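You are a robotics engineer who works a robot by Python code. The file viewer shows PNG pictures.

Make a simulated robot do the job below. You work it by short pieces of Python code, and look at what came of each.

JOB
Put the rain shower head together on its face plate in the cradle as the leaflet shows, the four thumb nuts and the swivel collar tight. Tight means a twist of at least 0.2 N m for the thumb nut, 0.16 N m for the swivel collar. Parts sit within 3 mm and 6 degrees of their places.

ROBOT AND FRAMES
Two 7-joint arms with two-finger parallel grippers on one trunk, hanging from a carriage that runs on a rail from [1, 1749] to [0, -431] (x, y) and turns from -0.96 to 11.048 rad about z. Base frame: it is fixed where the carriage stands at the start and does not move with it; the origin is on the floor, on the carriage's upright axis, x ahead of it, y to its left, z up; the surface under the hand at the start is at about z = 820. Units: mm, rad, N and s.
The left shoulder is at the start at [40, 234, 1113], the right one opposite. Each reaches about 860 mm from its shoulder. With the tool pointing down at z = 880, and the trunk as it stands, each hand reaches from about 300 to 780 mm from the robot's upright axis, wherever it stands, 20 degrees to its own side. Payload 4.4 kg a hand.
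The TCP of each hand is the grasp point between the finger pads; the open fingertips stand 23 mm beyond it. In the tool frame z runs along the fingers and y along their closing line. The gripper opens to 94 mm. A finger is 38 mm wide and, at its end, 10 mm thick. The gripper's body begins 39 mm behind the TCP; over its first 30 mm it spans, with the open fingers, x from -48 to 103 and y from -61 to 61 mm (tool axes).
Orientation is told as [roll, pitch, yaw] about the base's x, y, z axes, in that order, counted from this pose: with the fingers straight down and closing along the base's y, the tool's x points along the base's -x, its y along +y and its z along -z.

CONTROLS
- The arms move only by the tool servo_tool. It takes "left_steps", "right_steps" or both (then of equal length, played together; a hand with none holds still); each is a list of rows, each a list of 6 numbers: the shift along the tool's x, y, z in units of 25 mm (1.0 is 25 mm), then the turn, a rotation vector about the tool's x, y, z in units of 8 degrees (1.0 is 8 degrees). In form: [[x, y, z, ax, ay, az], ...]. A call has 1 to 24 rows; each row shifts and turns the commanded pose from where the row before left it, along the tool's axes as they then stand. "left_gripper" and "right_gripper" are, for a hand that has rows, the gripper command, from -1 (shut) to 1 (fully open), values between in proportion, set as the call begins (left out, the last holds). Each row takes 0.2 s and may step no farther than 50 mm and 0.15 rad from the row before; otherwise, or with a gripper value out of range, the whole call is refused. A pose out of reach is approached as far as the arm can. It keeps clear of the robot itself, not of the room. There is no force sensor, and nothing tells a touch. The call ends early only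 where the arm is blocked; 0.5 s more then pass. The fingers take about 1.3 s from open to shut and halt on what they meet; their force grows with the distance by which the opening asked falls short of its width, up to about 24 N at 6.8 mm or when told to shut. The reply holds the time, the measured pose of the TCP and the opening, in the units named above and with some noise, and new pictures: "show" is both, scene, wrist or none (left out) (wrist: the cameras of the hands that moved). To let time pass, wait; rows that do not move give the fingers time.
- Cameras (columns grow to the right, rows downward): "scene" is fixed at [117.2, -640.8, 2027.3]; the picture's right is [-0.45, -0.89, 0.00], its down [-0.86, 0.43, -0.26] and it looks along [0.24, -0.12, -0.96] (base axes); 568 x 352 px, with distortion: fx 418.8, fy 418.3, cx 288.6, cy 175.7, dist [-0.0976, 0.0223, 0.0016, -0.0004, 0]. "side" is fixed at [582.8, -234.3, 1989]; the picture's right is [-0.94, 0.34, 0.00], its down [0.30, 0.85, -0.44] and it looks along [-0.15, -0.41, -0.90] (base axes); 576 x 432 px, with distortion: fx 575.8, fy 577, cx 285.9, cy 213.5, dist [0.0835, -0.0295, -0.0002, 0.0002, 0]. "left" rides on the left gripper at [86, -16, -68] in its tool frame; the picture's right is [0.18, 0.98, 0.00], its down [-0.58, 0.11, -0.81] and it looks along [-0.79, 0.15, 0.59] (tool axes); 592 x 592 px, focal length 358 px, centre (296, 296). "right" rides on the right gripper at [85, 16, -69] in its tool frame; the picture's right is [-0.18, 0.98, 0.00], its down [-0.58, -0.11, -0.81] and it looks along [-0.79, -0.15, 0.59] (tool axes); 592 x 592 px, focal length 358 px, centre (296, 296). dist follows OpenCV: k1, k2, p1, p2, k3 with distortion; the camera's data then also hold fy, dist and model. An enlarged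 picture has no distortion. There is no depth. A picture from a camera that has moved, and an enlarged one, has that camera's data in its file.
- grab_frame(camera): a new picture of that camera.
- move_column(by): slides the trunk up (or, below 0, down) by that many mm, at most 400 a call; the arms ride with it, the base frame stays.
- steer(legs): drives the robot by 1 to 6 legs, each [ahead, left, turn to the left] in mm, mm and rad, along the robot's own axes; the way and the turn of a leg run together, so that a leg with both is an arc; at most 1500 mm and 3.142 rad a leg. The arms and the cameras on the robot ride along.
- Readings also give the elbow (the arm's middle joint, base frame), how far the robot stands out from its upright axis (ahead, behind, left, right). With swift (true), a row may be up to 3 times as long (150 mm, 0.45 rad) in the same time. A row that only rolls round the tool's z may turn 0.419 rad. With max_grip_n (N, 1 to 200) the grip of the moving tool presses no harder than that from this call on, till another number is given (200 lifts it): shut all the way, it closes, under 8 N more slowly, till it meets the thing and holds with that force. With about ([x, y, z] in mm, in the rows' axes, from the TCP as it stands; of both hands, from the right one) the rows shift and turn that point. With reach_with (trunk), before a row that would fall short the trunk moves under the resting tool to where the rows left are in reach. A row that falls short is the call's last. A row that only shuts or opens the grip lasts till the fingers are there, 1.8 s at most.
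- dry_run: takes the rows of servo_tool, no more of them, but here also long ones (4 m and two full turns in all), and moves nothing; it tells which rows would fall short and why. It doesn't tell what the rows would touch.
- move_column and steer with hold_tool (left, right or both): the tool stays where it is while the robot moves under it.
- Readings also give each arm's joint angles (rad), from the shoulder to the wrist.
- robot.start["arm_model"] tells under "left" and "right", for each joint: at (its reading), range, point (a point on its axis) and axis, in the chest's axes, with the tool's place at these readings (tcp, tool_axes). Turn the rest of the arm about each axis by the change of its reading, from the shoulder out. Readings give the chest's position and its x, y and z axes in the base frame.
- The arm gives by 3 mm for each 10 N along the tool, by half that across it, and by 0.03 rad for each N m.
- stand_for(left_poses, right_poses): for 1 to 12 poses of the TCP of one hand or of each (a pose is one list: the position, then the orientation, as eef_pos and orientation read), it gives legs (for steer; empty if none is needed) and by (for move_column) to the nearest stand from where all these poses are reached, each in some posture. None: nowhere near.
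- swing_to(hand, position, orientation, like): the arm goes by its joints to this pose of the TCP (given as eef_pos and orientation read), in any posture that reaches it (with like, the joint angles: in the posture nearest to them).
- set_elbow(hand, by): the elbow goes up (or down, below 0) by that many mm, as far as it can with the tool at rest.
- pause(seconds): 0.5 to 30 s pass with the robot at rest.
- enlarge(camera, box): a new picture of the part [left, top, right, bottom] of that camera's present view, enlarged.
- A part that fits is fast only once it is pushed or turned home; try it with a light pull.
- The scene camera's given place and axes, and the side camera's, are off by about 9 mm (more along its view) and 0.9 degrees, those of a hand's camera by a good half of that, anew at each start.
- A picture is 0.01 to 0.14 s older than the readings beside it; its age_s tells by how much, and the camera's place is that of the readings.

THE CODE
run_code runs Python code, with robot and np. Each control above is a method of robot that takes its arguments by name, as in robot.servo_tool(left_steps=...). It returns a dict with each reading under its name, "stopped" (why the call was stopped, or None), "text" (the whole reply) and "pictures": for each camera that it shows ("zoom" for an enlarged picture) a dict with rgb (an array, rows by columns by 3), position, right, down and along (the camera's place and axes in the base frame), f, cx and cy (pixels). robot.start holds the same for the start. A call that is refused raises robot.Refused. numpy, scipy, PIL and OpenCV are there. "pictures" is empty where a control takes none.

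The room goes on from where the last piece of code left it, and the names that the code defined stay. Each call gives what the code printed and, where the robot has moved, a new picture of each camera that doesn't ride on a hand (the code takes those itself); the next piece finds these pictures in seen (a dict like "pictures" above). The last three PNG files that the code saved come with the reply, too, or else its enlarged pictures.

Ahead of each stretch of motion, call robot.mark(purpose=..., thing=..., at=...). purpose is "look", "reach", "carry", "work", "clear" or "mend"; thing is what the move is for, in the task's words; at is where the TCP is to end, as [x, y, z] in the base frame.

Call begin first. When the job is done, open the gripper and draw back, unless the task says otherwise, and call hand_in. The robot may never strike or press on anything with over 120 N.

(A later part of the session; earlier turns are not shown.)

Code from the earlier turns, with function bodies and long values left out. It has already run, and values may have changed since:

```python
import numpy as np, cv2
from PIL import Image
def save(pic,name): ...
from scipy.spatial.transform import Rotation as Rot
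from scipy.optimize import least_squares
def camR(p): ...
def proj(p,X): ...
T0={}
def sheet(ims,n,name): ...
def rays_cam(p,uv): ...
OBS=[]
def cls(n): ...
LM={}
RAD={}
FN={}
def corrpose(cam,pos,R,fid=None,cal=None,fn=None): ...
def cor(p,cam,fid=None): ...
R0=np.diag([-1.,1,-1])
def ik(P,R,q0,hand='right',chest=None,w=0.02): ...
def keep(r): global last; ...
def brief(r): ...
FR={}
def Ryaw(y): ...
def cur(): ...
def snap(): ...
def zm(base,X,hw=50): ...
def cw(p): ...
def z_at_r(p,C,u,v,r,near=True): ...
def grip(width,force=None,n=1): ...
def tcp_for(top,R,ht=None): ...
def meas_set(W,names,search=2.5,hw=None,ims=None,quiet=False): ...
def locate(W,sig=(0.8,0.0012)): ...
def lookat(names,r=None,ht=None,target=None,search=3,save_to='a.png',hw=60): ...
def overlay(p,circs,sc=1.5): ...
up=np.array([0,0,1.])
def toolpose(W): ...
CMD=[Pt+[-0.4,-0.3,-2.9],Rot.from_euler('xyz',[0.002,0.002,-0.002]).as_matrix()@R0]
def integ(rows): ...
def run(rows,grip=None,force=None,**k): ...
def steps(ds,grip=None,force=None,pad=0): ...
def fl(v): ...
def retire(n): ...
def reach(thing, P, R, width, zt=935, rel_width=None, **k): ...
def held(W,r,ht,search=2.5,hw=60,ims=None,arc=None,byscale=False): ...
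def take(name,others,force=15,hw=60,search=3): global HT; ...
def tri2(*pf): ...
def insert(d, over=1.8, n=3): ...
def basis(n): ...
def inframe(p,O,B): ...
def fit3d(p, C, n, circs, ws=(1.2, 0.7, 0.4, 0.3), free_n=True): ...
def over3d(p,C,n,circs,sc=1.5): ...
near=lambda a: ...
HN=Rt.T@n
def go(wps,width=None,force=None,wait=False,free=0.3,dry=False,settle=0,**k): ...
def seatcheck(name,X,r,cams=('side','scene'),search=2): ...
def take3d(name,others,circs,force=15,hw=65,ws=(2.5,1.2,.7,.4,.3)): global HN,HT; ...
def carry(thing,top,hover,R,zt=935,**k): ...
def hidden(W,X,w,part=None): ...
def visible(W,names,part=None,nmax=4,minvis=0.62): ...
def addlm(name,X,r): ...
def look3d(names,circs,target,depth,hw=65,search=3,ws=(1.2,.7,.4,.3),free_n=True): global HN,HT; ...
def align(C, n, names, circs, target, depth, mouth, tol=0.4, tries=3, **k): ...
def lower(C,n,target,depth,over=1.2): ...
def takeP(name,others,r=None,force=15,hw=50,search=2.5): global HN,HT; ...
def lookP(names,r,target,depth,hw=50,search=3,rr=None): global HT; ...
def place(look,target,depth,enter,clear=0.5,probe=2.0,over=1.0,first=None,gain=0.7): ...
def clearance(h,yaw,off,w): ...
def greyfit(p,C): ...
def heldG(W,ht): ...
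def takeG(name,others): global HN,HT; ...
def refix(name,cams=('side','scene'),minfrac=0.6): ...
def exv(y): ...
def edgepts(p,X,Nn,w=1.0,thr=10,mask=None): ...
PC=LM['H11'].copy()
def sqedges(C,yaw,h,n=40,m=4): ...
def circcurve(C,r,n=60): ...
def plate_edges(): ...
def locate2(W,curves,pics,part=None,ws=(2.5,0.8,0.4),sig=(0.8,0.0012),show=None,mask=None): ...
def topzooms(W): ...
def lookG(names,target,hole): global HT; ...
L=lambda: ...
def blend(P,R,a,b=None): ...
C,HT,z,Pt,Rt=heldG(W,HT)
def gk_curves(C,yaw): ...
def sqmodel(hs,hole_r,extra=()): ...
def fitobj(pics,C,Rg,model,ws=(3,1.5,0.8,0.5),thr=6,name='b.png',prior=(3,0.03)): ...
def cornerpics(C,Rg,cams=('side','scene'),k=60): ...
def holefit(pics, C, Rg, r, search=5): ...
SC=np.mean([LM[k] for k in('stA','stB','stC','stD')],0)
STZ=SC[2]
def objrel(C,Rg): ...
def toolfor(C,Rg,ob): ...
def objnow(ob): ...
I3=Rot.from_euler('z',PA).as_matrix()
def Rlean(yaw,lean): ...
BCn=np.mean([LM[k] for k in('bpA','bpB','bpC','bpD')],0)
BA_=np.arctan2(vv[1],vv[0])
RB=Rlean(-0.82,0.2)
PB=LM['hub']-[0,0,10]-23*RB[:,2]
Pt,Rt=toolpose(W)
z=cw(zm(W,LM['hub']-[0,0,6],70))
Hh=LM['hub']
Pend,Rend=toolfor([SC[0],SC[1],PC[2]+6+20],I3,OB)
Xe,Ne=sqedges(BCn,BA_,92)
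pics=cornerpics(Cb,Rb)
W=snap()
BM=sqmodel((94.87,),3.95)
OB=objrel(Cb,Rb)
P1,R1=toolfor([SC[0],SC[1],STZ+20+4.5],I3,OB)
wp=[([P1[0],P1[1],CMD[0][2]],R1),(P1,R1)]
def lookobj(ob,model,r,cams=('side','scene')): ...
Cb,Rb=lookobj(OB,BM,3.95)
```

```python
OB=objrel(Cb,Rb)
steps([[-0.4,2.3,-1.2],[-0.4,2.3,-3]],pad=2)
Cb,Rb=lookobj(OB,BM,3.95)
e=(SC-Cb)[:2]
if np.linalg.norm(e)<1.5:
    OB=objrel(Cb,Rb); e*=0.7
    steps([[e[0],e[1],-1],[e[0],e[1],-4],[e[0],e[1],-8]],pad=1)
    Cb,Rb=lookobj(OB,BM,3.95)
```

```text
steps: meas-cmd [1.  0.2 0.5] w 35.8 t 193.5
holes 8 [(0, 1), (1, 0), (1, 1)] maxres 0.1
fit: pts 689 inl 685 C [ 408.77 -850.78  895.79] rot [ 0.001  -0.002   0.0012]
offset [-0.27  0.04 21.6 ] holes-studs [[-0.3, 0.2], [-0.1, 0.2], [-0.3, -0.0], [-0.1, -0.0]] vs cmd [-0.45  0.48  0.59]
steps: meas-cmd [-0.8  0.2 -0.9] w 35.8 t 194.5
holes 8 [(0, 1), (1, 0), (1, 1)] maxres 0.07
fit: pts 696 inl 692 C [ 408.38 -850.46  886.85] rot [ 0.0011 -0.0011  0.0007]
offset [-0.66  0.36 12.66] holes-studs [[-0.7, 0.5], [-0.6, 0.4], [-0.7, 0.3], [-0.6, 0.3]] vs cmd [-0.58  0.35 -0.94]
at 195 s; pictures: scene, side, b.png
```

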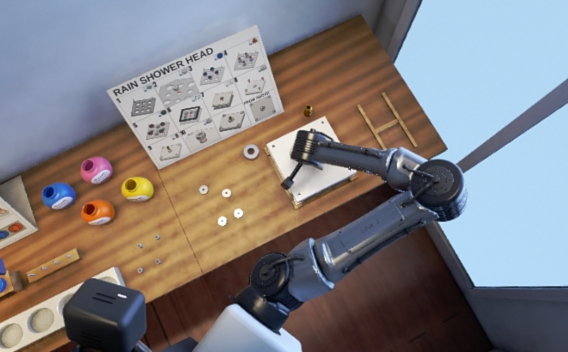

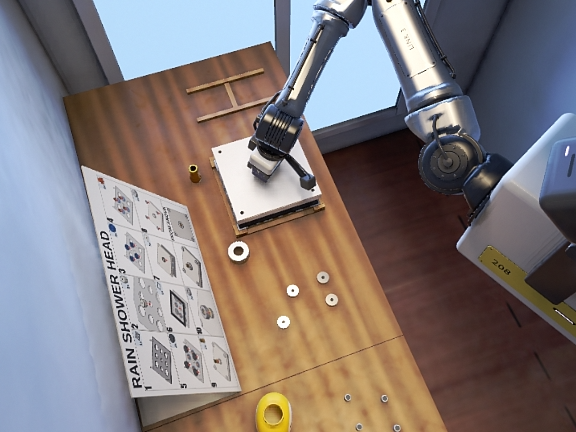

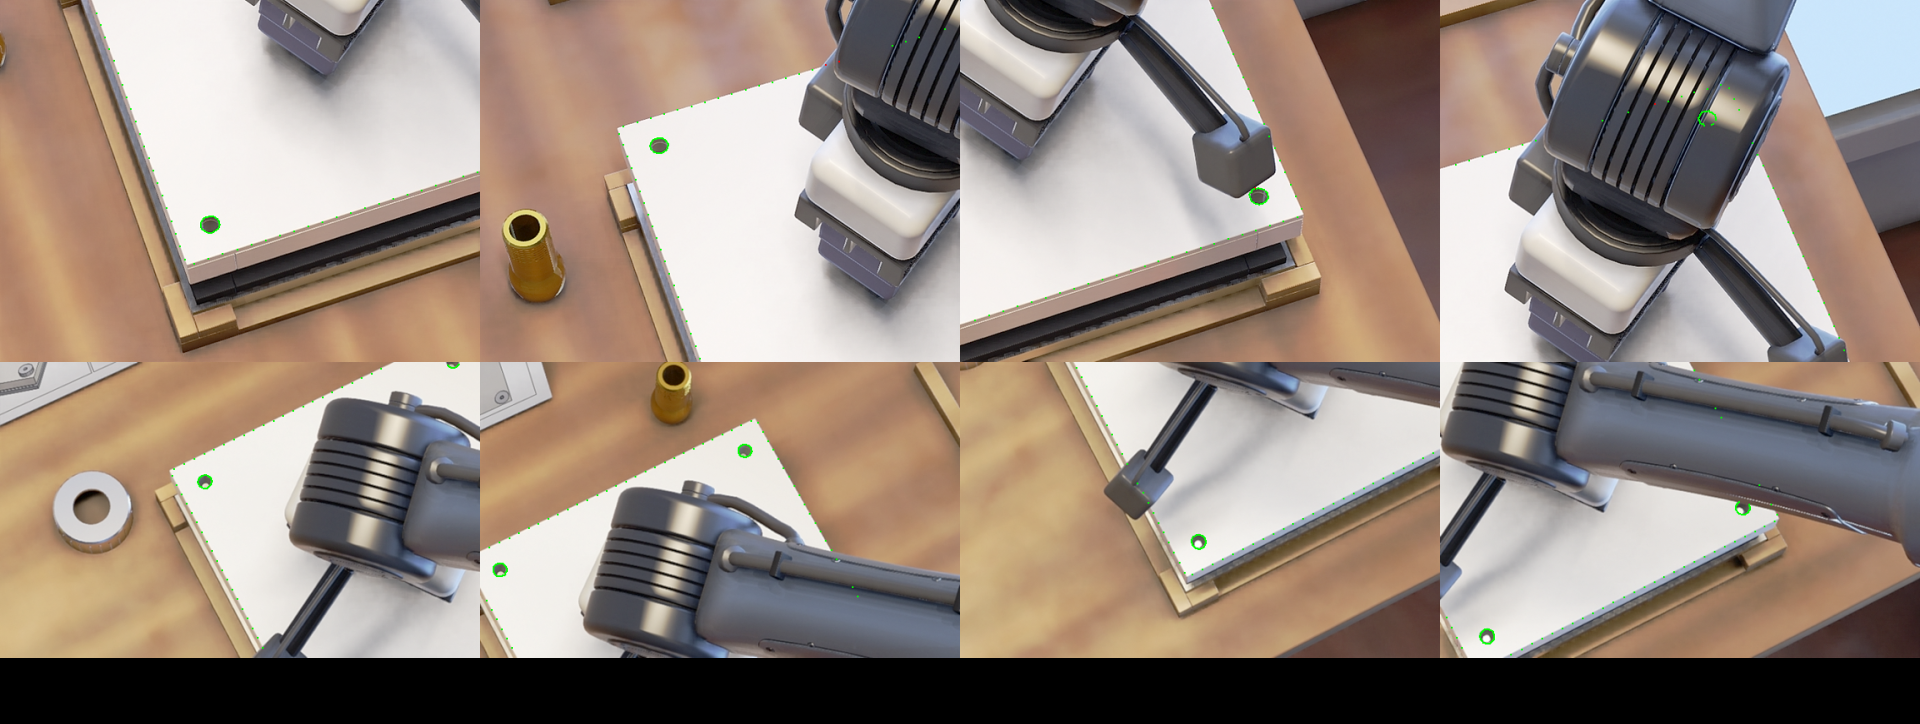

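```python
OB=objrel(Cb,Rb)
steps([[0.4,-0.2,-3],[0.5,-0.3,-9],[0.5,-0.3,-15],[0.5,-0.3,-20],[0.5,-0.3,-22.5],[0.5,-0.3,-24]],pad=1)
C0,R0_=objnow(OB); C0[2]=864.3; pics=cornerpics(C0,I3); Cb,Rb=fitobj(pics,C0,I3,BM,ws=(2,1.2,0.8,0.5)); print(Cb-PC,Cb-objnow(OB)[0])
W=snap(); save(W,'a.png')
```

```text
steps: meas-cmd [-1.5  1.8  1.8] w 35.8 t 196.0
fit: pts 700 inl 695 C [ 408.75 -850.24  864.16] rot [-0.0006 -0.0003  0.0001]
[-0.3205  0.6365 25.7671] [-0.1341  0.5146  1.3053]
at 196 s; pictures: scene, side, b.png, a.png
```

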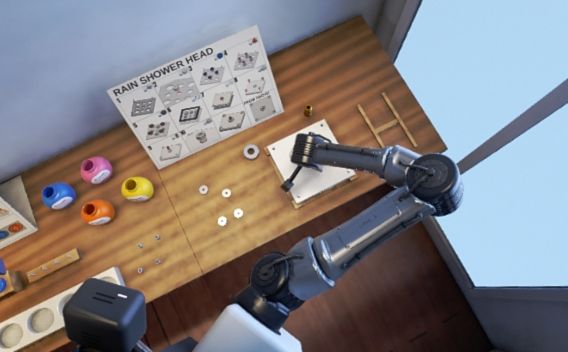

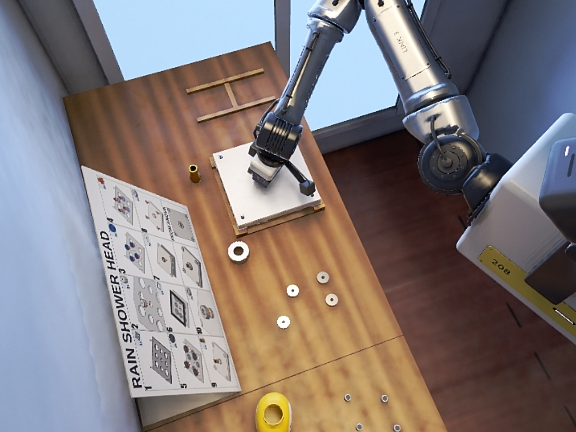

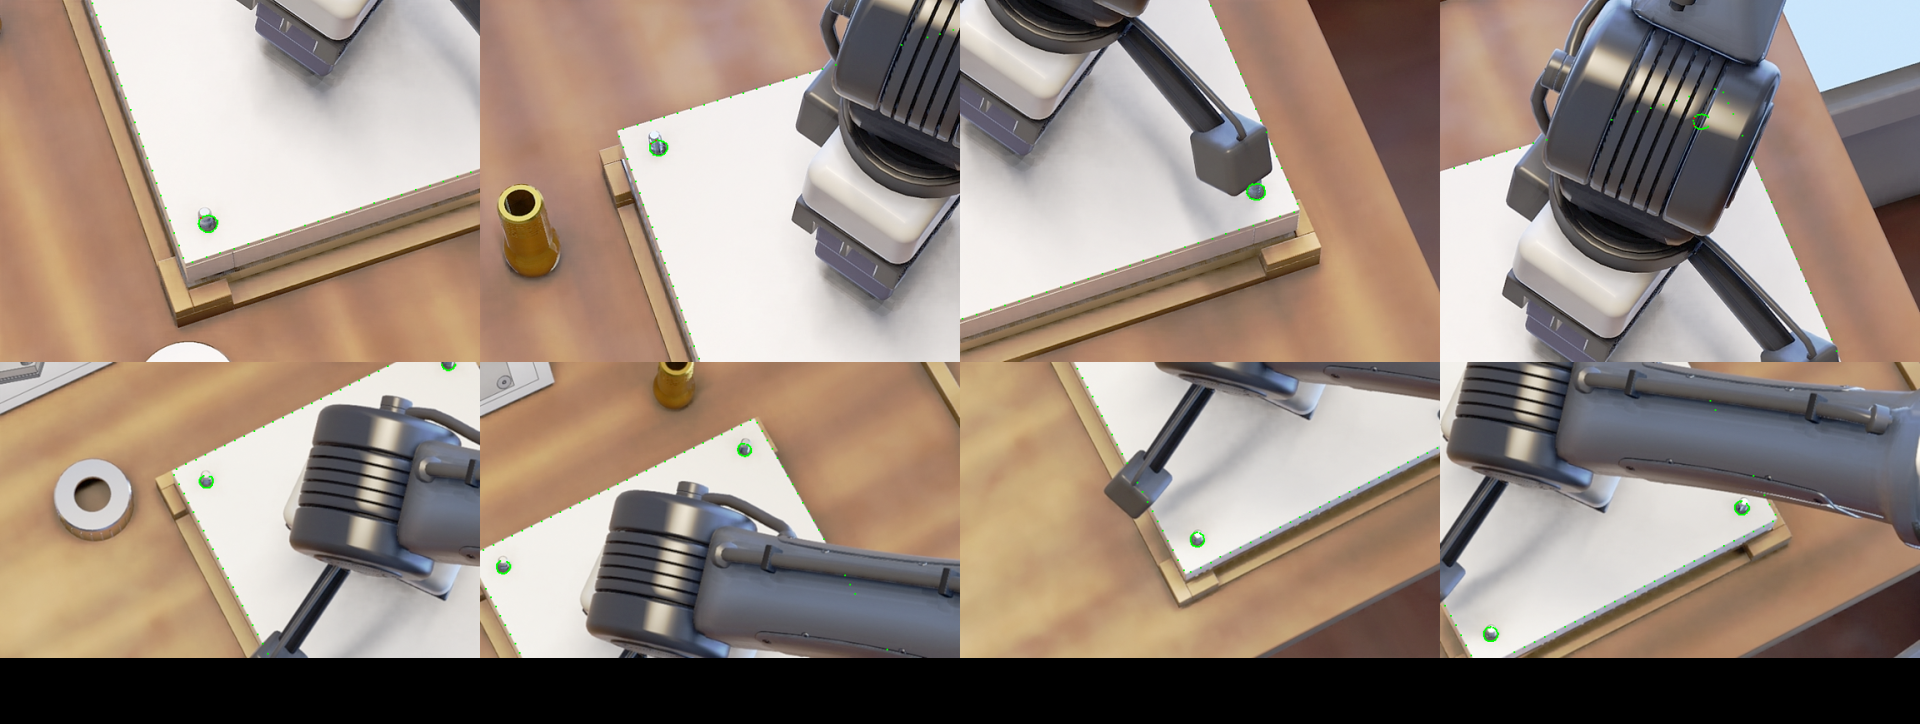

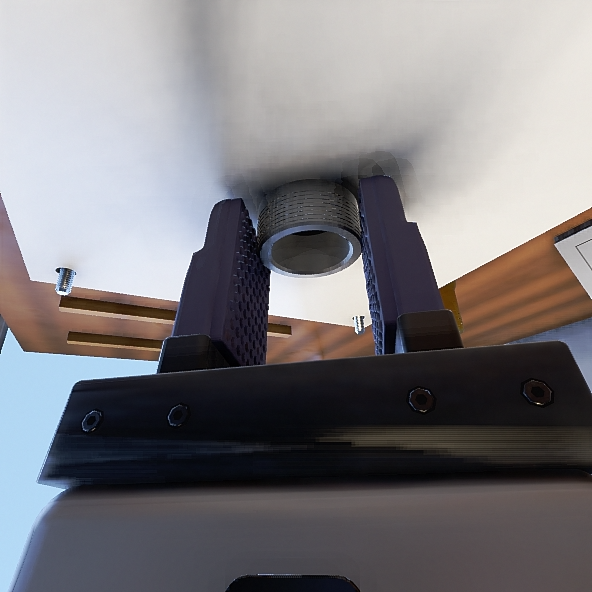

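```python
robot.mark(purpose='clear',thing='back plate',at=fl(CMD[0]+[0,40,70]))
steps([[0,0,1.0]]); grip(48)
P0=CMD[0].copy()
go([(P0+[-6,6,45],CMD[1]),([440,-760,945],Ryaw(0.2))],settle=0)
robot.mark(purpose='reach',thing='thumb nut',at=fl(LM['n2']+[0,0,14])); reach.prev='thumb nut'
r=keep(robot.move_column(by=200,hold_tool='both')); print(r['stopped']); brief(r); print(r['chest position'],r['left_eef_pos'])
CMD[:]=cur()
pics=cornerpics(Cb,I3); Cb,Rb=fitobj(pics,Cb,I3,BM,ws=(1.2,0.8,0.5)); print(Cb-PC)
chest=(np.array(r['chest position']),np.array(r['chest axes']).T); qn=np.array(r['right_joint angles'])
for k in('n1','n2','n3','n4','stA','stB','stC','stD','H11','swivel','collar'):
    q,e,er=ik(LM[k]+[0,0,20],R0,qn,chest=chest); print(k,q.round(2),round(e,1))
```

```text
steps: meas-cmd [-1.5  1.8  0.8] w 35.8 t 196.3
grip 48.1 [404.9, -845.0, 895.0] 197.1
12 rows; err [-1.4 -1.6  0.7] [ 0.004 -0.003  0.   ] t 200.0 w 48.1 q [0.895, 1.967, -1.127, 2.342, 1.616, -1.26, 0.674]
None
t 203.6 stop None pos [439.6, -761.6, 944.0] ori [0.003, -0.004, 0.198] w 48.1 q [0.675, 1.672, -1.466, 2.14, 1.148, -0.876, 0.878] elb [297.9, -962.5, 1324.7]
[-1.0, -427.2, 1316.1] [448.4, -15.8, 1118.4]
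fit: pts 508 inl 499 C [ 408.75 -850.26  864.17] rot [-0.0006 -0.0003  0.    ]
[-0.3173  0.622  25.7776]
n1 [ 0.76  1.   -1.44  1.88  0.96 -1.19  1.42] 0.0
n2 [ 0.66  1.15 -1.44  2.02  0.89 -1.12  1.45] 0.0
n3 [ 0.58  1.05 -1.44  2.15  0.73 -1.26  1.66] 0.0
n4 [ 0.53  1.18 -1.45  2.18  0.72 -1.15  1.62] 0.0
stA [ 0.67  1.53 -1.47  1.89  1.22 -0.84  0.94] 0.0
stB [ 0.65  1.66 -1.6   1.59  1.67 -0.62  0.32] 0.0
stC [ 0.56  1.67 -1.72  2.26  0.65 -0.71  1.48] 0.0
stD [ 0.54  1.84 -1.86  1.94  1.1  -0.29  0.86] 0.0
H11 [ 0.54  1.64 -1.64  1.89  1.11 -0.53  0.97] 0.0
swivel [ 0.65  1.53 -1.46  1.39  1.71 -0.77  0.24] 0.0
collar [ 0.7   1.34 -1.44  1.78  1.17 -0.92  1.02] 0.0
at 204 s; pictures: scene, side, b.png
```

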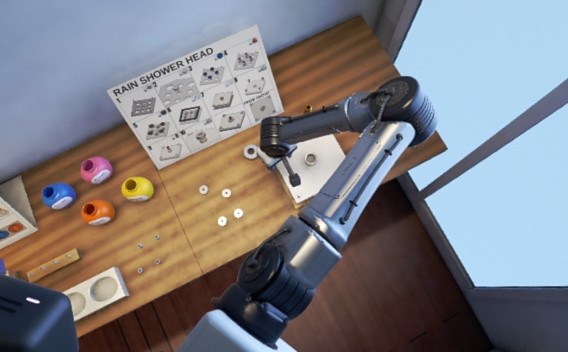

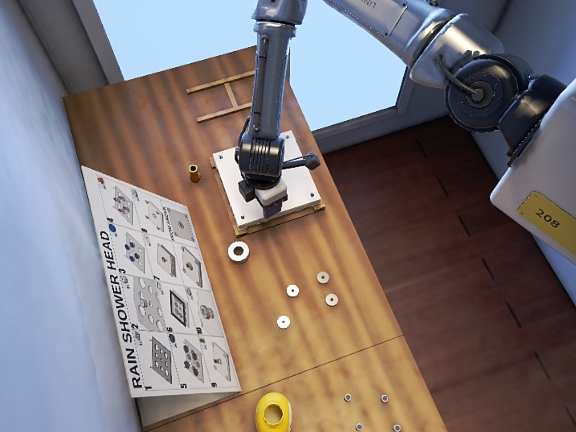

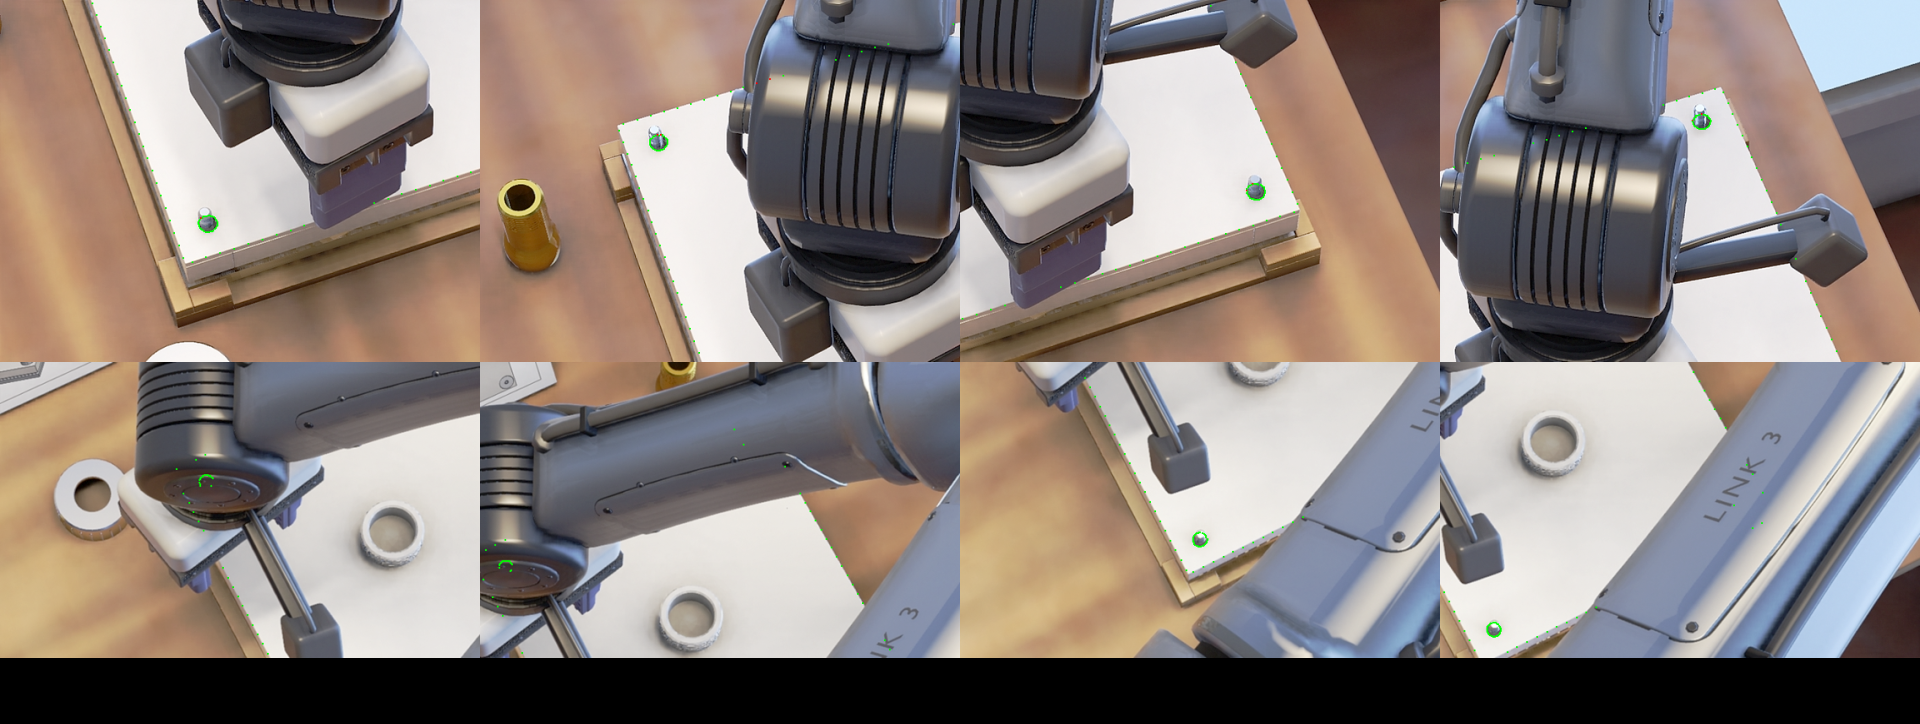

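```python
C=LM['n2']; print(C)
go([([C[0],C[1],900],Ryaw(1.8)),([C[0],C[1],C[2]+14.5],Ryaw(1.95))],width=40,vend=5,settle=2,w=0.145)
W=snap(); meas_set(W,['n2']+visible(W,['n1','n3','n4','collar']),search=3.5); locate(W); Pt,Rt=toolpose(W); print(Rt.T@(C-Pt),Pt-CMD[0])
z=cw(zm(W,C-[0,0,5],55))
sheet([W['rgb'],overlay(z,[(C,12.53),(C,3.2),(C-[0,0,12],12.53)],1)],2,'a.png')
```

```text
[ 439.8142 -589.9934  833.217 ]
17 rows; err [-1.3 -0.  -1.2] [-0.004  0.005 -0.003] t 207.1 w 40.3 q [0.74, 1.138, -1.564, 1.997, 0.888, -1.077, -0.464]
n2 right 93 d [ 0.56 -1.29] dr -0.1 frac 0.94
n4 right 93 d [ 0.73 -1.17] dr -0.11 frac 0.93
frame 93 n 2 corr [-0.47  0.9   0.33] [ 0.0002 -0.0004  0.0002] maxres 1.1
[ 1.4645 -1.3886 13.6162] [-1.3749  0.9055 -0.5141]
at 207 s; pictures: scene, side, a.png
```

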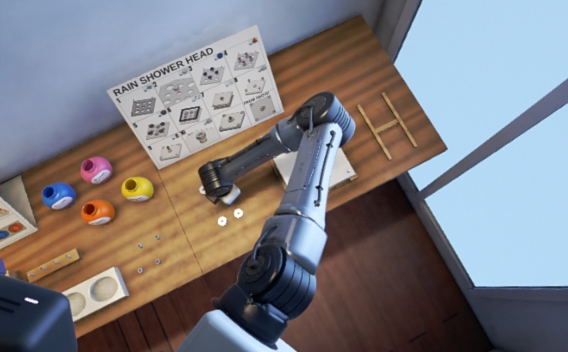

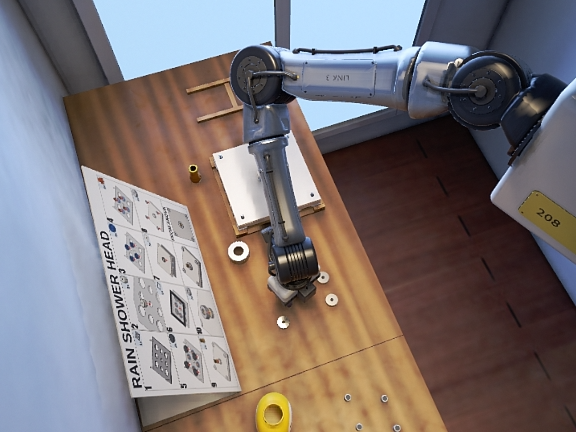

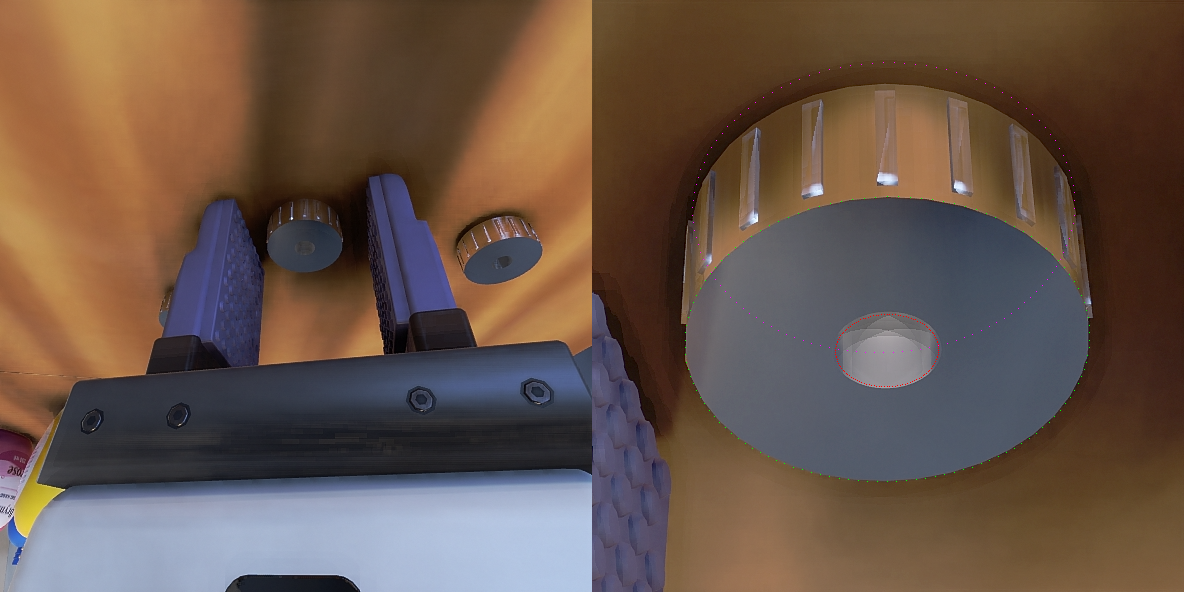

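```python
print('head height',C[2]-z_at_r(z,C,885-592,84,12.53))
blend(Pt,Rt,0.7); t=Rt.T@(C-Pt); steps([Rt@[t[0]*0.85,t[1]*0.85,-0.3]])
NC=[(0,12.53,None),(-10,12.53,near)]
def takeN(name,others,force=20):
    global HT,HN
    grip(None,force); W=snap(); v=visible(W,others)
    if v: meas_set(W,v,quiet=True,search=3.5); locate(W)
    Pt,Rt=toolpose(W); t=Rt.T@(LM[name]-Pt); t[1]=0
    Ch,HT,z,Pt,Rt=held(W,12.53,t,search=2.5,hw=55,byscale=not v); HN=Rt.T@[0,0,1.]
    print('shift',(Ch-LM[name]).round(2),'act-cmd',(Pt-CMD[0]).round(2)); retire(name); blend(Pt,Rt,0.6)
    Image.fromarray(overlay(cw(z),[(Ch,12.53)],1)).save('g.png'); return W
takeN('n2',['n1','n3','n4'])
addlm('hubS',Cb+[0,0,16.05],13.46)
TG=np.array([*LM['stA'][:2],Cb[2]+13])
carry('thumb nut',TG,10+5,Ryaw(3.68),zt=935,w=0.145)
def bp_curves(stud):
    a,b={'stA':(1,1),'stB':(1,-1),'stC':(-1,1),'stD':(-1,-1)}[stud]
    return [sqedges(Cb,0.0,94.87,n=70,m=2),circcurve(Cb+[0,0,16.05],16.9,50)]
W=snap(); Pt,Rt=toolpose(W); part=([HT[0]-13,-13,HT[2]],[HT[0]+13,13,HT[2]+13])
im=locate2(W,bp_curves('stA')[:1],topzooms(W),part,ws=(2.5,0.8,0.4))
Ch,ht,z,Pt,Rt=held(W,12.53,HT,hw=55); print(Ch-TG)
z=cw(zm(W,Ch-[0,0,16],55)); S_=LM['stA']
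sheet([im,overlay(z,[(Ch,12.53),(S_,1.95),(S_-[0,0,10],3),(Cb+[79.93,79.93,0],3.95)],1)],2,'a.png')
```

```text
head height 10.002780589716963
steps: meas-cmd [-0.5 -0.9 -0.1] w 40.3 t 207.8
grip 23.5 [439.6, -590.9, 847.3] 208.8
frame 94 n 1 corr [0.39 0.28 0.46] [ 0.0001  0.     -0.0001] maxres 0.6
held [ 439.82 -590.18  833.22] in tool [-0.49 -0.08 14.55] by scale [-0.79 -0.13 14.84] dr -0.043 frac 0.81
shift [ 0.01 -0.19  0.  ] act-cmd [-0.02 -0.53  0.49]
21 rows; err [-0.6 -0.7  0.1] [-0.001  0.002 -0.005] t 213.1 w 23.5 q [0.771, 1.55, -1.55, 1.913, 1.236, -0.857, -2.74]
frame 95 circles 0 edge pts 57 inl 55 corr [-0.79 -0.39  0.42] [-0.0004  0.0002 -0.0005]
held [ 487.51 -771.96  892.7 ] in tool [-0.47 -0.09 14.55] by scale [-0.54 -0.1  14.63] dr -0.011 frac 0.85
[-1.4569 -1.0644 15.5342]
at 213 s; pictures: scene, side, g.png, a.png
```

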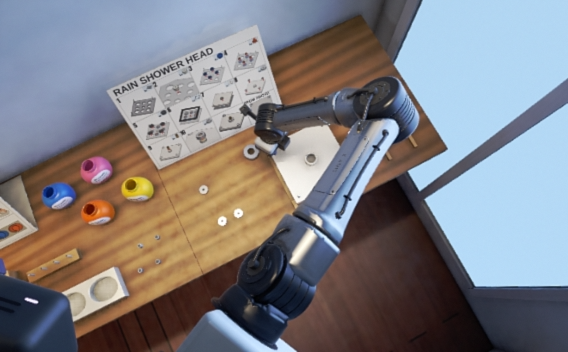

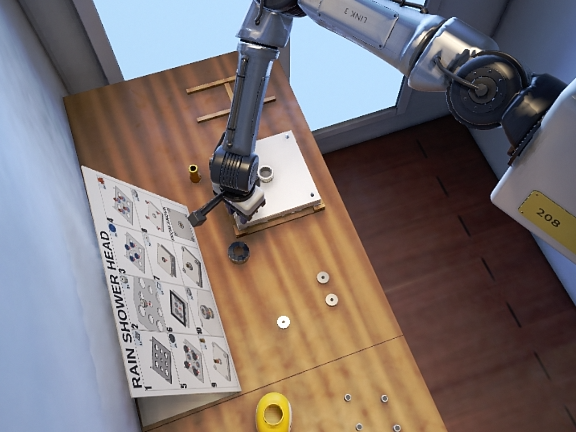

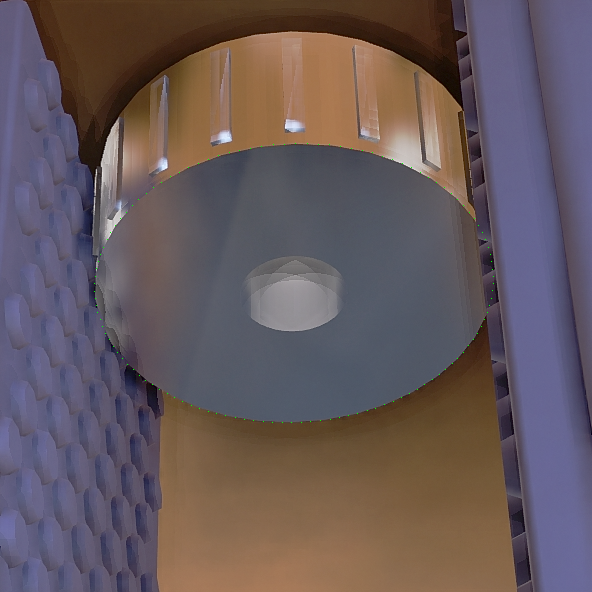

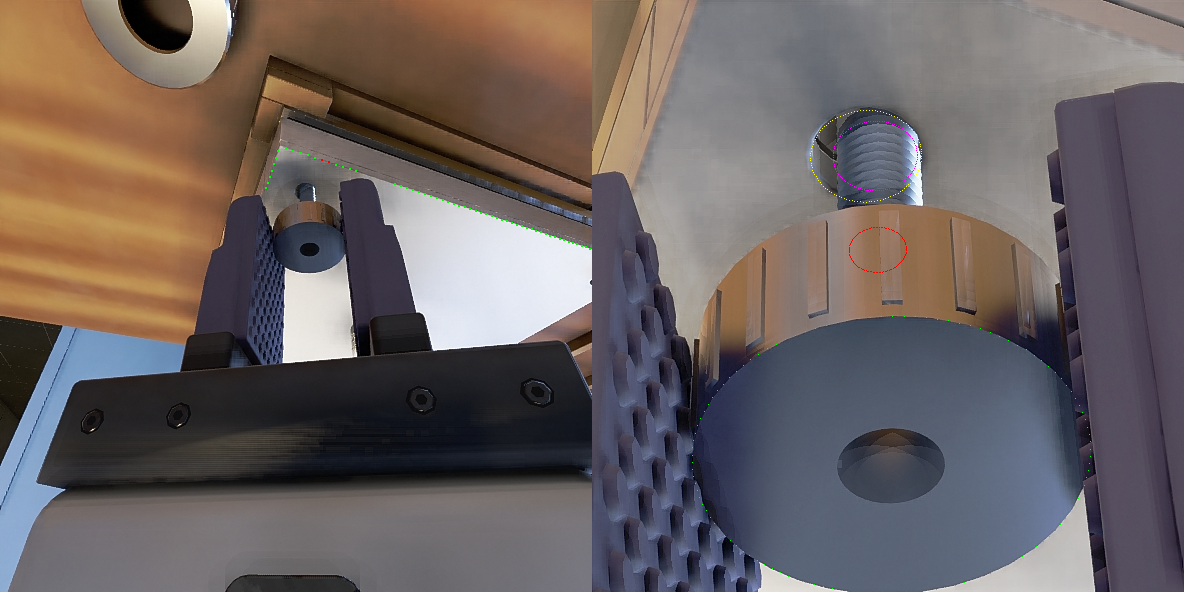

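```python
STUD={'stA':(1,1),'stB':(1,-1),'stC':(-1,1),'stD':(-1,-1)}
def lookN(stud,TG,extra=('collar','swivel'),ws=(2.5,0.8,0.4),show=True):
    W=snap(); part=([HT[0]-13,-13,HT[2]],[HT[0]+13,13,HT[2]+13])
    v=visible(W,[k for k in extra],part,minvis=0.55)
    if v: meas_set(W,v,quiet=True); locate(W)
    im=locate2(W,[sqedges(Cb,0.0,94.87,n=90,m=1.5)],topzooms(W),part,ws=ws)
    Ch,ht,z,Pt,Rt=held(W,12.53,HT,hw=55); print('top-target',(Ch-TG).round(2),'act-cmd',(Pt-CMD[0]).round(2),'yaw err',round(float(Rot.from_matrix(Rt@CMD[1].T).as_rotvec()[2]),4))
    S_=LM[stud]; a,b=STUD[stud]
    if show:
        z=cw(zm(W,Ch-[0,0,12],55)); sheet([im,overlay(z,[(Ch,12.53),(S_,1.95),(S_-[0,0,10],3),(Cb+[79.93*a,79.93*b,0],3.95)],1)],2,'a.png')
    return W,Ch,up
def offer(look,TG,enter,press,clear=0.5):
    W,C,n=look(); blend(*toolpose(W),0.6)
    for i in range(3):
        e=(TG-C)[:2]; h=C[2]-TG[2]
        if np.linalg.norm(e)<clear+0.15*i and h<enter+3.5: break
        dz=min(enter+1.0-h,0.); e=e*0.75
        steps([[e[0],e[1],dz*0.5],[e[0],e[1],dz]] if dz<-2 else [[e[0],e[1],dz]],pad=2)
        W,C,n=look(); blend(*toolpose(W),0.5)
    e=(TG-C)[:2]*0.6; dz=press-(C[2]-TG[2])
    steps([[e[0],e[1],dz*0.25],[e[0],e[1],dz*0.6],[e[0],e[1],dz]],pad=1)
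    return look()
L=lambda: lookN('stA',TG)
W,C,n=offer(L,TG,10,5.5)
```

```text
frame 96 n 1 corr [-0.82 -0.02  0.33] [0.     0.0003 0.    ] maxres 1.0
frame 96 circles 1 edge pts 69 inl 53 corr [-3.52  0.91  0.32] [0.0005 0.0001 0.0189]
held [ 485.47 -772.17  892.56] in tool [-0.47 -0.09 14.55] by scale [-0.61 -0.11 14.69] dr -0.02 frac 0.85
top-target [-3.5  -1.27 15.39] act-cmd [-3.3  -1.07  0.36] yaw err 0.0147
steps: meas-cmd [2.6 2.  3. ] w 23.5 t 214.0
frame 97 n 1 corr [-0.15 -1.08 -0.94] [-0.0003 -0.0001  0.0001] maxres 1.4
frame 97 circles 1 edge pts 65 inl 64 corr [-0.2  -1.07 -1.07] [-0.0001 -0.0001  0.0003]
held [ 491.86 -769.87  889.98] in tool [-0.46 -0.09 14.55] by scale [-0.62 -0.11 14.7 ] dr -0.022 frac 0.86
top-target [ 2.89  1.03 12.81] act-cmd [2.43 0.91 1.95] yaw err -0.0057
steps: meas-cmd [ 2.  -0.4 -0. ] w 23.5 t 214.7
frame 98 n 1 corr [-0.75  0.4   0.09] [ 0.0001  0.0002 -0.    ] maxres 0.9
frame 98 circles 1 edge pts 65 inl 64 corr [-0.62  0.31  0.45] [0.0002 0.0002 0.0001]
held [ 489.81 -771.15  887.61] in tool [-0.47 -0.09 14.55] by scale [-0.61 -0.11 14.69] dr -0.021 frac 0.85
top-target [ 0.85 -0.25 10.44] act-cmd [ 1.35 -0.06  0.41] yaw err -0.0052
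steps: meas-cmd [2.6 0.9 0.2] w 23.5 t 215.4
frame 99 n 1 corr [-1.08 -1.13 -0.61] [-0.0003  0.0002  0.0002] maxres 1.4
frame 99 circles 1 edge pts 63 inl 63 corr [-1.22 -1.07 -0.95] [-0.0001  0.0001  0.0004]
held [ 489.93 -771.18  886.71] in tool [-0.47 -0.09 14.55] by scale [-0.6  -0.11 14.68] dr -0.019 frac 0.85
top-target [ 0.97 -0.28  9.54] act-cmd [ 1.42 -0.24 -0.69] yaw err -0.0043
steps: meas-cmd [ 0.  -1.  -1.1] w 23.5 t 216.3
frame 100 n 1 corr [-0.09  1.45  0.42] [ 0.0003  0.0001 -0.0001] maxres 1.8
frame 100 circles 1 edge pts 57 inl 53 corr [0.25 1.25 1.24] [ 0.0003  0.0001 -0.0001]
held [ 488.87 -770.59  883.18] in tool [-0.47 -0.09 14.55] by scale [-0.6  -0.11 14.67] dr -0.017 frac 0.85
top-target [-0.09  0.31  6.02] act-cmd [0.24 0.3  0.17] yaw err -0.0043
at 216 s; pictures: scene, side, a.png
```

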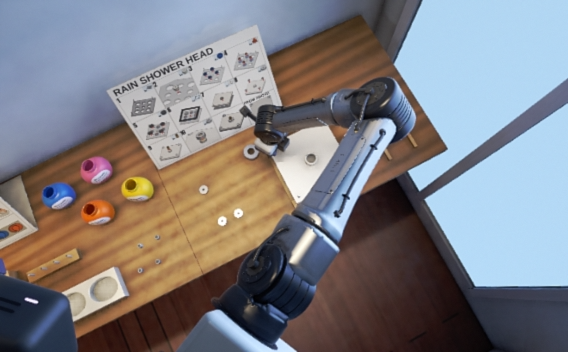

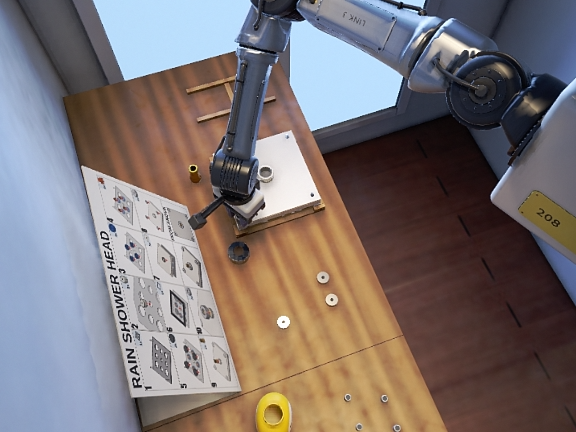

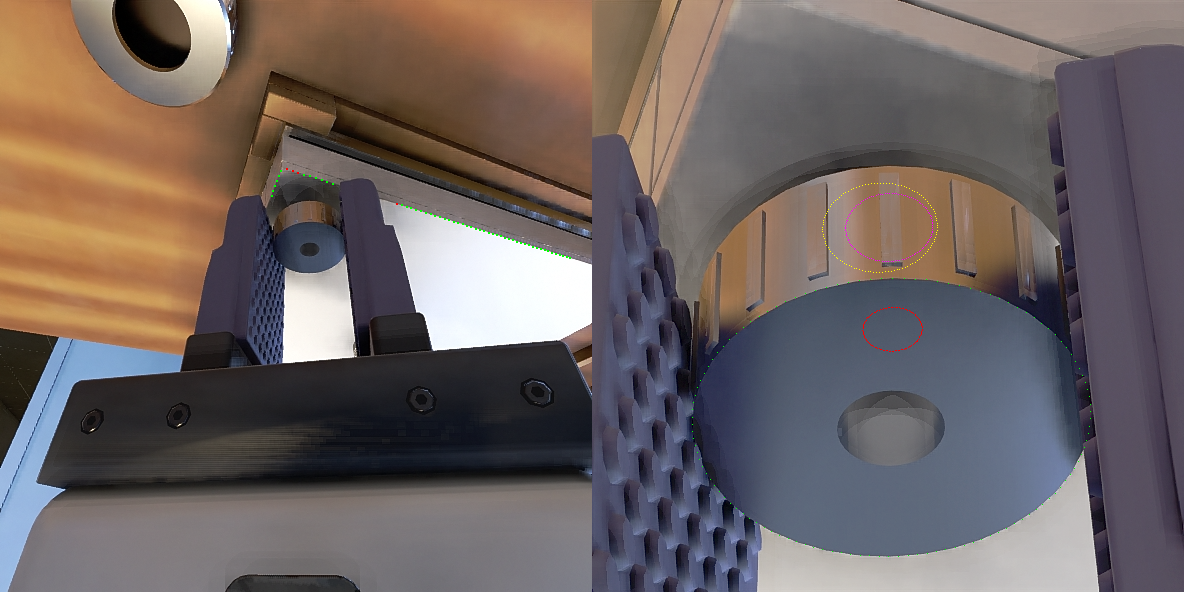

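```python
def locate2(W,curves,pics,part=None,ws=(2.5,0.8,0.4),sig=(0.8,0.0012),mask=None,starts=None):
    fid=W['fid']; ob=[o for o in OBS if o['cam']=='right' and o['fid']==fid]; e0=FN.get(fid,np.zeros(6)).copy()
    X=np.vstack([c[0] for c in curves]); Nn=np.vstack([c[1] for c in curves])
    rob=lambda t,s=2.: np.sign(t)*s*np.sqrt(np.log1p((t/s)**2))
    def solve(e,ws):
        for w in ws:
            FN[fid]=e; vis=~hidden(W,X,FR[fid]['w'],part)
            if mask is not None: vis&=mask(X)
            data=[]; used=np.zeros(len(X),bool)
            for p in pics:
                ok,uv,_=edgepts(cw(p),X,Nn,w,mask=vis&~used); used|=ok
                if ok.any(): data.append((rays_cam(p,uv[ok]),X[ok],Nn[ok]))
            if not data: return -1e9,e,np.zeros(0),np.zeros((0,3))
            D=np.vstack([d[0] for d in data]); Xs=np.vstack([d[1] for d in data]); Ns=np.vstack([d[2] for d in data])
            def edge_res(e):
                pos,R=corrpose('right',W['position'],camR(W),fid,fn={fid:e}); d=D@R.T; P=pos+d*((Xs[:,2]-pos[2])/d[:,2])[:,None]
                return ((P-Xs)*Ns).sum(1)
            wt=1/(0.15*np.maximum(1,np.linalg.norm(Xs-W['position'],axis=1)/120)**2)
            def res(e,s):
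                out=list(rob(edge_res(e)*wt,s))
                for o in ob:
                    pos,R=corrpose('right',o['pos'],o['R'],fid,fn={fid:e}); v=LM[o['name']]-pos
                    out+=list(rob(np.r_[np.cross(v,R@o['d'])/o['sig'],(np.linalg.norm(v)*o['rho']-RAD[cls(o['name'])])/max(o['sig'],0.06)],4))
                return np.r_[out,e[:3]/sig[0],e[3:]/sig[1]]
            s=least_squares(res,e,args=(max(1.5,w*2),),x_scale=[1,1,1,.002,.002,.002]); e=s.x
        r=edge_res(e); return (np.abs(r)<0.2).sum()-0.5*(s.fun[len(r):]**2).sum(),e,r,Xs
    cands=[solve(e0,ws),solve(e0,(1.2,0.7,0.4)),solve(e0,(0.7,0.4,0.4))]
    sc,e,r,Xs=max(cands,key=lambda c:c[0])
    FN[fid]=e; print('frame',fid,'circles',len(ob),'edge pts',len(r),'inl',(np.abs(r)<0.2).sum(),'corr',e[:3].round(2),e[3:].round(4))
    im=W['rgb'].copy()
    for (u,v),ok in zip(proj(cw(W),Xs),np.abs(r)<0.2):
        if 0<=u<591 and 0<=v<591: im[int(v):int(v)+2,int(u):int(u)+2]=(0,255,0) if ok else (255,0,0)
    return im
steps([[0,0,-1.5],[0,0,-3]],pad=1)
W,C,n=L()
```

```text
steps: meas-cmd [ 0.8 -0.6  1.1] w 23.4 t 217.0
frame 101 n 1 corr [-0.34  0.57 -0.27] [ 0.0001  0.0001 -0.    ] maxres 0.8
frame 101 circles 1 edge pts 54 inl 54 corr [-0.15  0.45  0.12] [0.0003 0.0001 0.0002]
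held [ 489.12 -771.08  881.27] in tool [-0.64 -0.11 14.55] by scale [-0.94 -0.15 14.85] dr -0.043 frac 0.82
top-target [ 0.15 -0.18  4.1 ] act-cmd [ 0.65 -0.12  1.25] yaw err -0.004
at 217 s; pictures: scene, side, a.png
```

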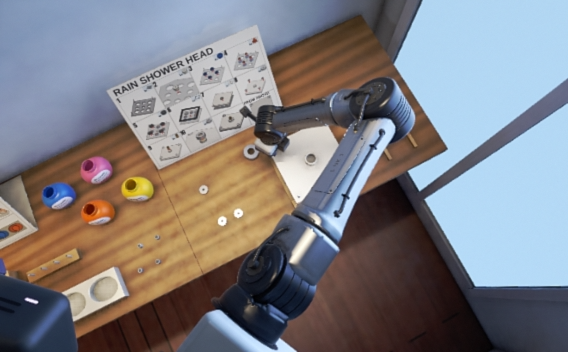

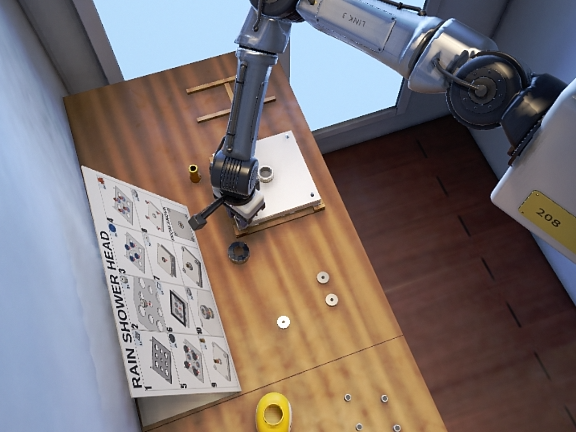

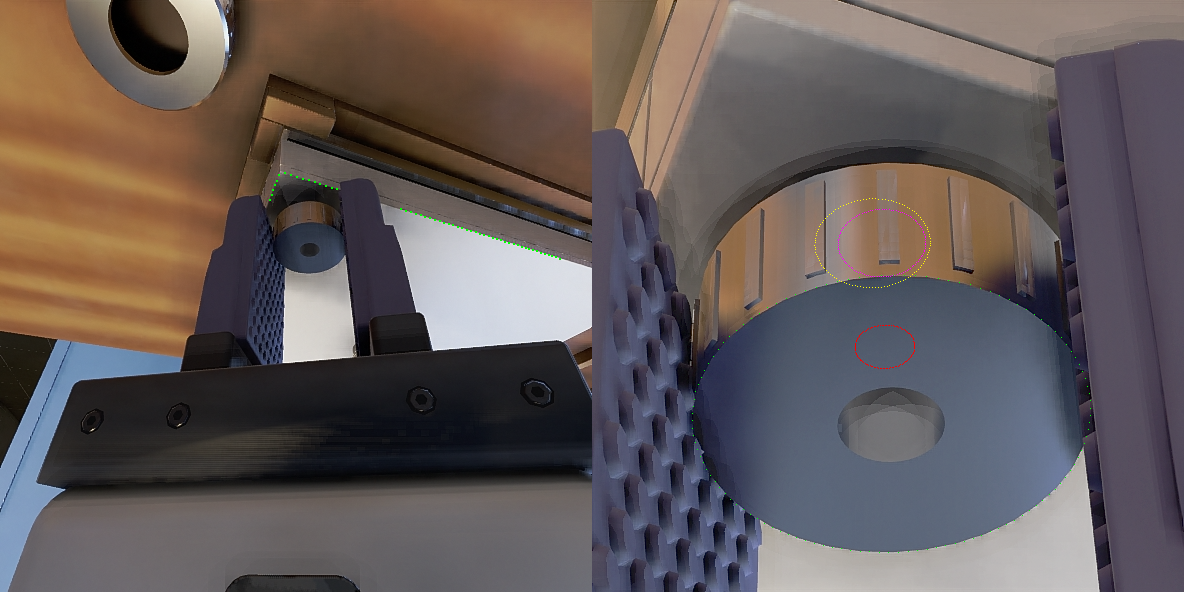

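```python
robot.mark(purpose='work',thing='thumb nut',at=fl([LM['stA'][0],LM['stA'][1],TG[2]+14.5]))
U8=np.radians(8)
def roll_rows(ang,step=0.415,feed=0.,ease=True):
    a=abs(ang); s=np.sign(ang)
    if ease and a>1.2:
        n=int(np.ceil((a-0.5)/step)); an=[0.25]+[(a-0.5)/n]*n+[0.25]
    else: n=int(np.ceil(a/step)); an=[a/n]*n
    return [[0.,0.,float(feed*x/a/25),0.,0.,float(s*x/U8)] for x in an]
def run_about(rows,about):
    r=keep(robot.servo_tool(right_steps=rows,about=[float(x) for x in about])); ab=np.array(about,float)
    CMD[0]=CMD[0]+CMD[1]@ab; integ(rows); CMD[0]=CMD[0]-CMD[1]@ab
    if r['stopped']: print('STOPPED',r['stopped'])
    return r
q7=last['right_joint angles'][6]; print(q7)
try:
    r=run_about(roll_rows(2.8-q7,feed=1.2),[-0.6,-0.1,0])
except robot.Refused as ex:
    print('refused',ex)
brief(last); print(cur()[0]-CMD[0],Rot.from_matrix(cur()[1]@CMD[1].T).as_rotvec())
```

```text
-2.735
t 220.4 stop None pos [490.5, -770.5, 896.2] ori [-0.001, 0.001, -1.858] w 23.4 q [0.597, 1.511, -1.403, 1.873, 1.213, -0.833, 2.8] elb [329.6, -941.0, 1285.5]
[ 1.7045 -0.1045  2.8297] [ 0.0015  0.0001 -0.0024]
at 220 s; pictures: scene, side
```

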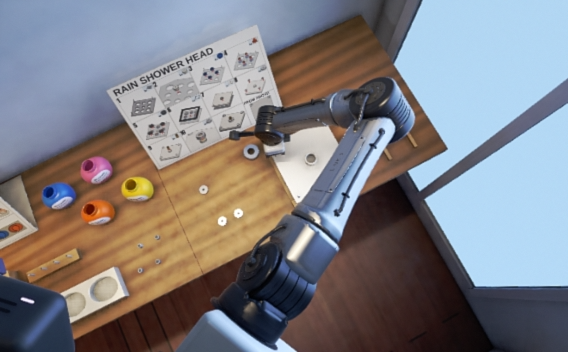

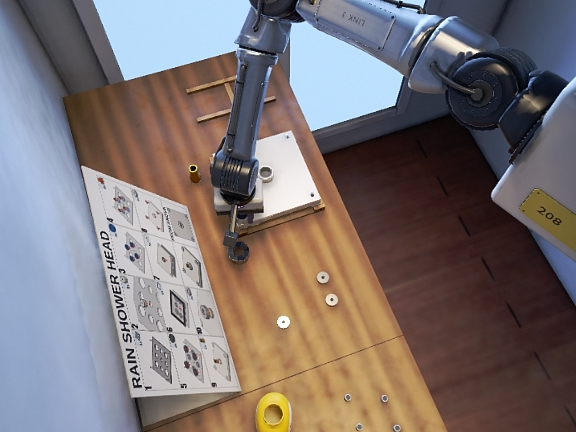

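```python
W,C,n=L()
```

```text
frame 102 circles 0 edge pts 43 inl 42 corr [-0.71 -0.89  0.65] [-0.0003  0.0023  0.0032]
held [ 489.58 -772.12  882.41] in tool [-0.66 -0.09 14.55] by scale [-0.82 -0.12 14.71] dr -0.023 frac 0.86
top-target [ 0.61 -1.22  5.24] act-cmd [ 1.1  -1.13  3.59] yaw err 0.0009
at 220 s; pictures: a.png
```

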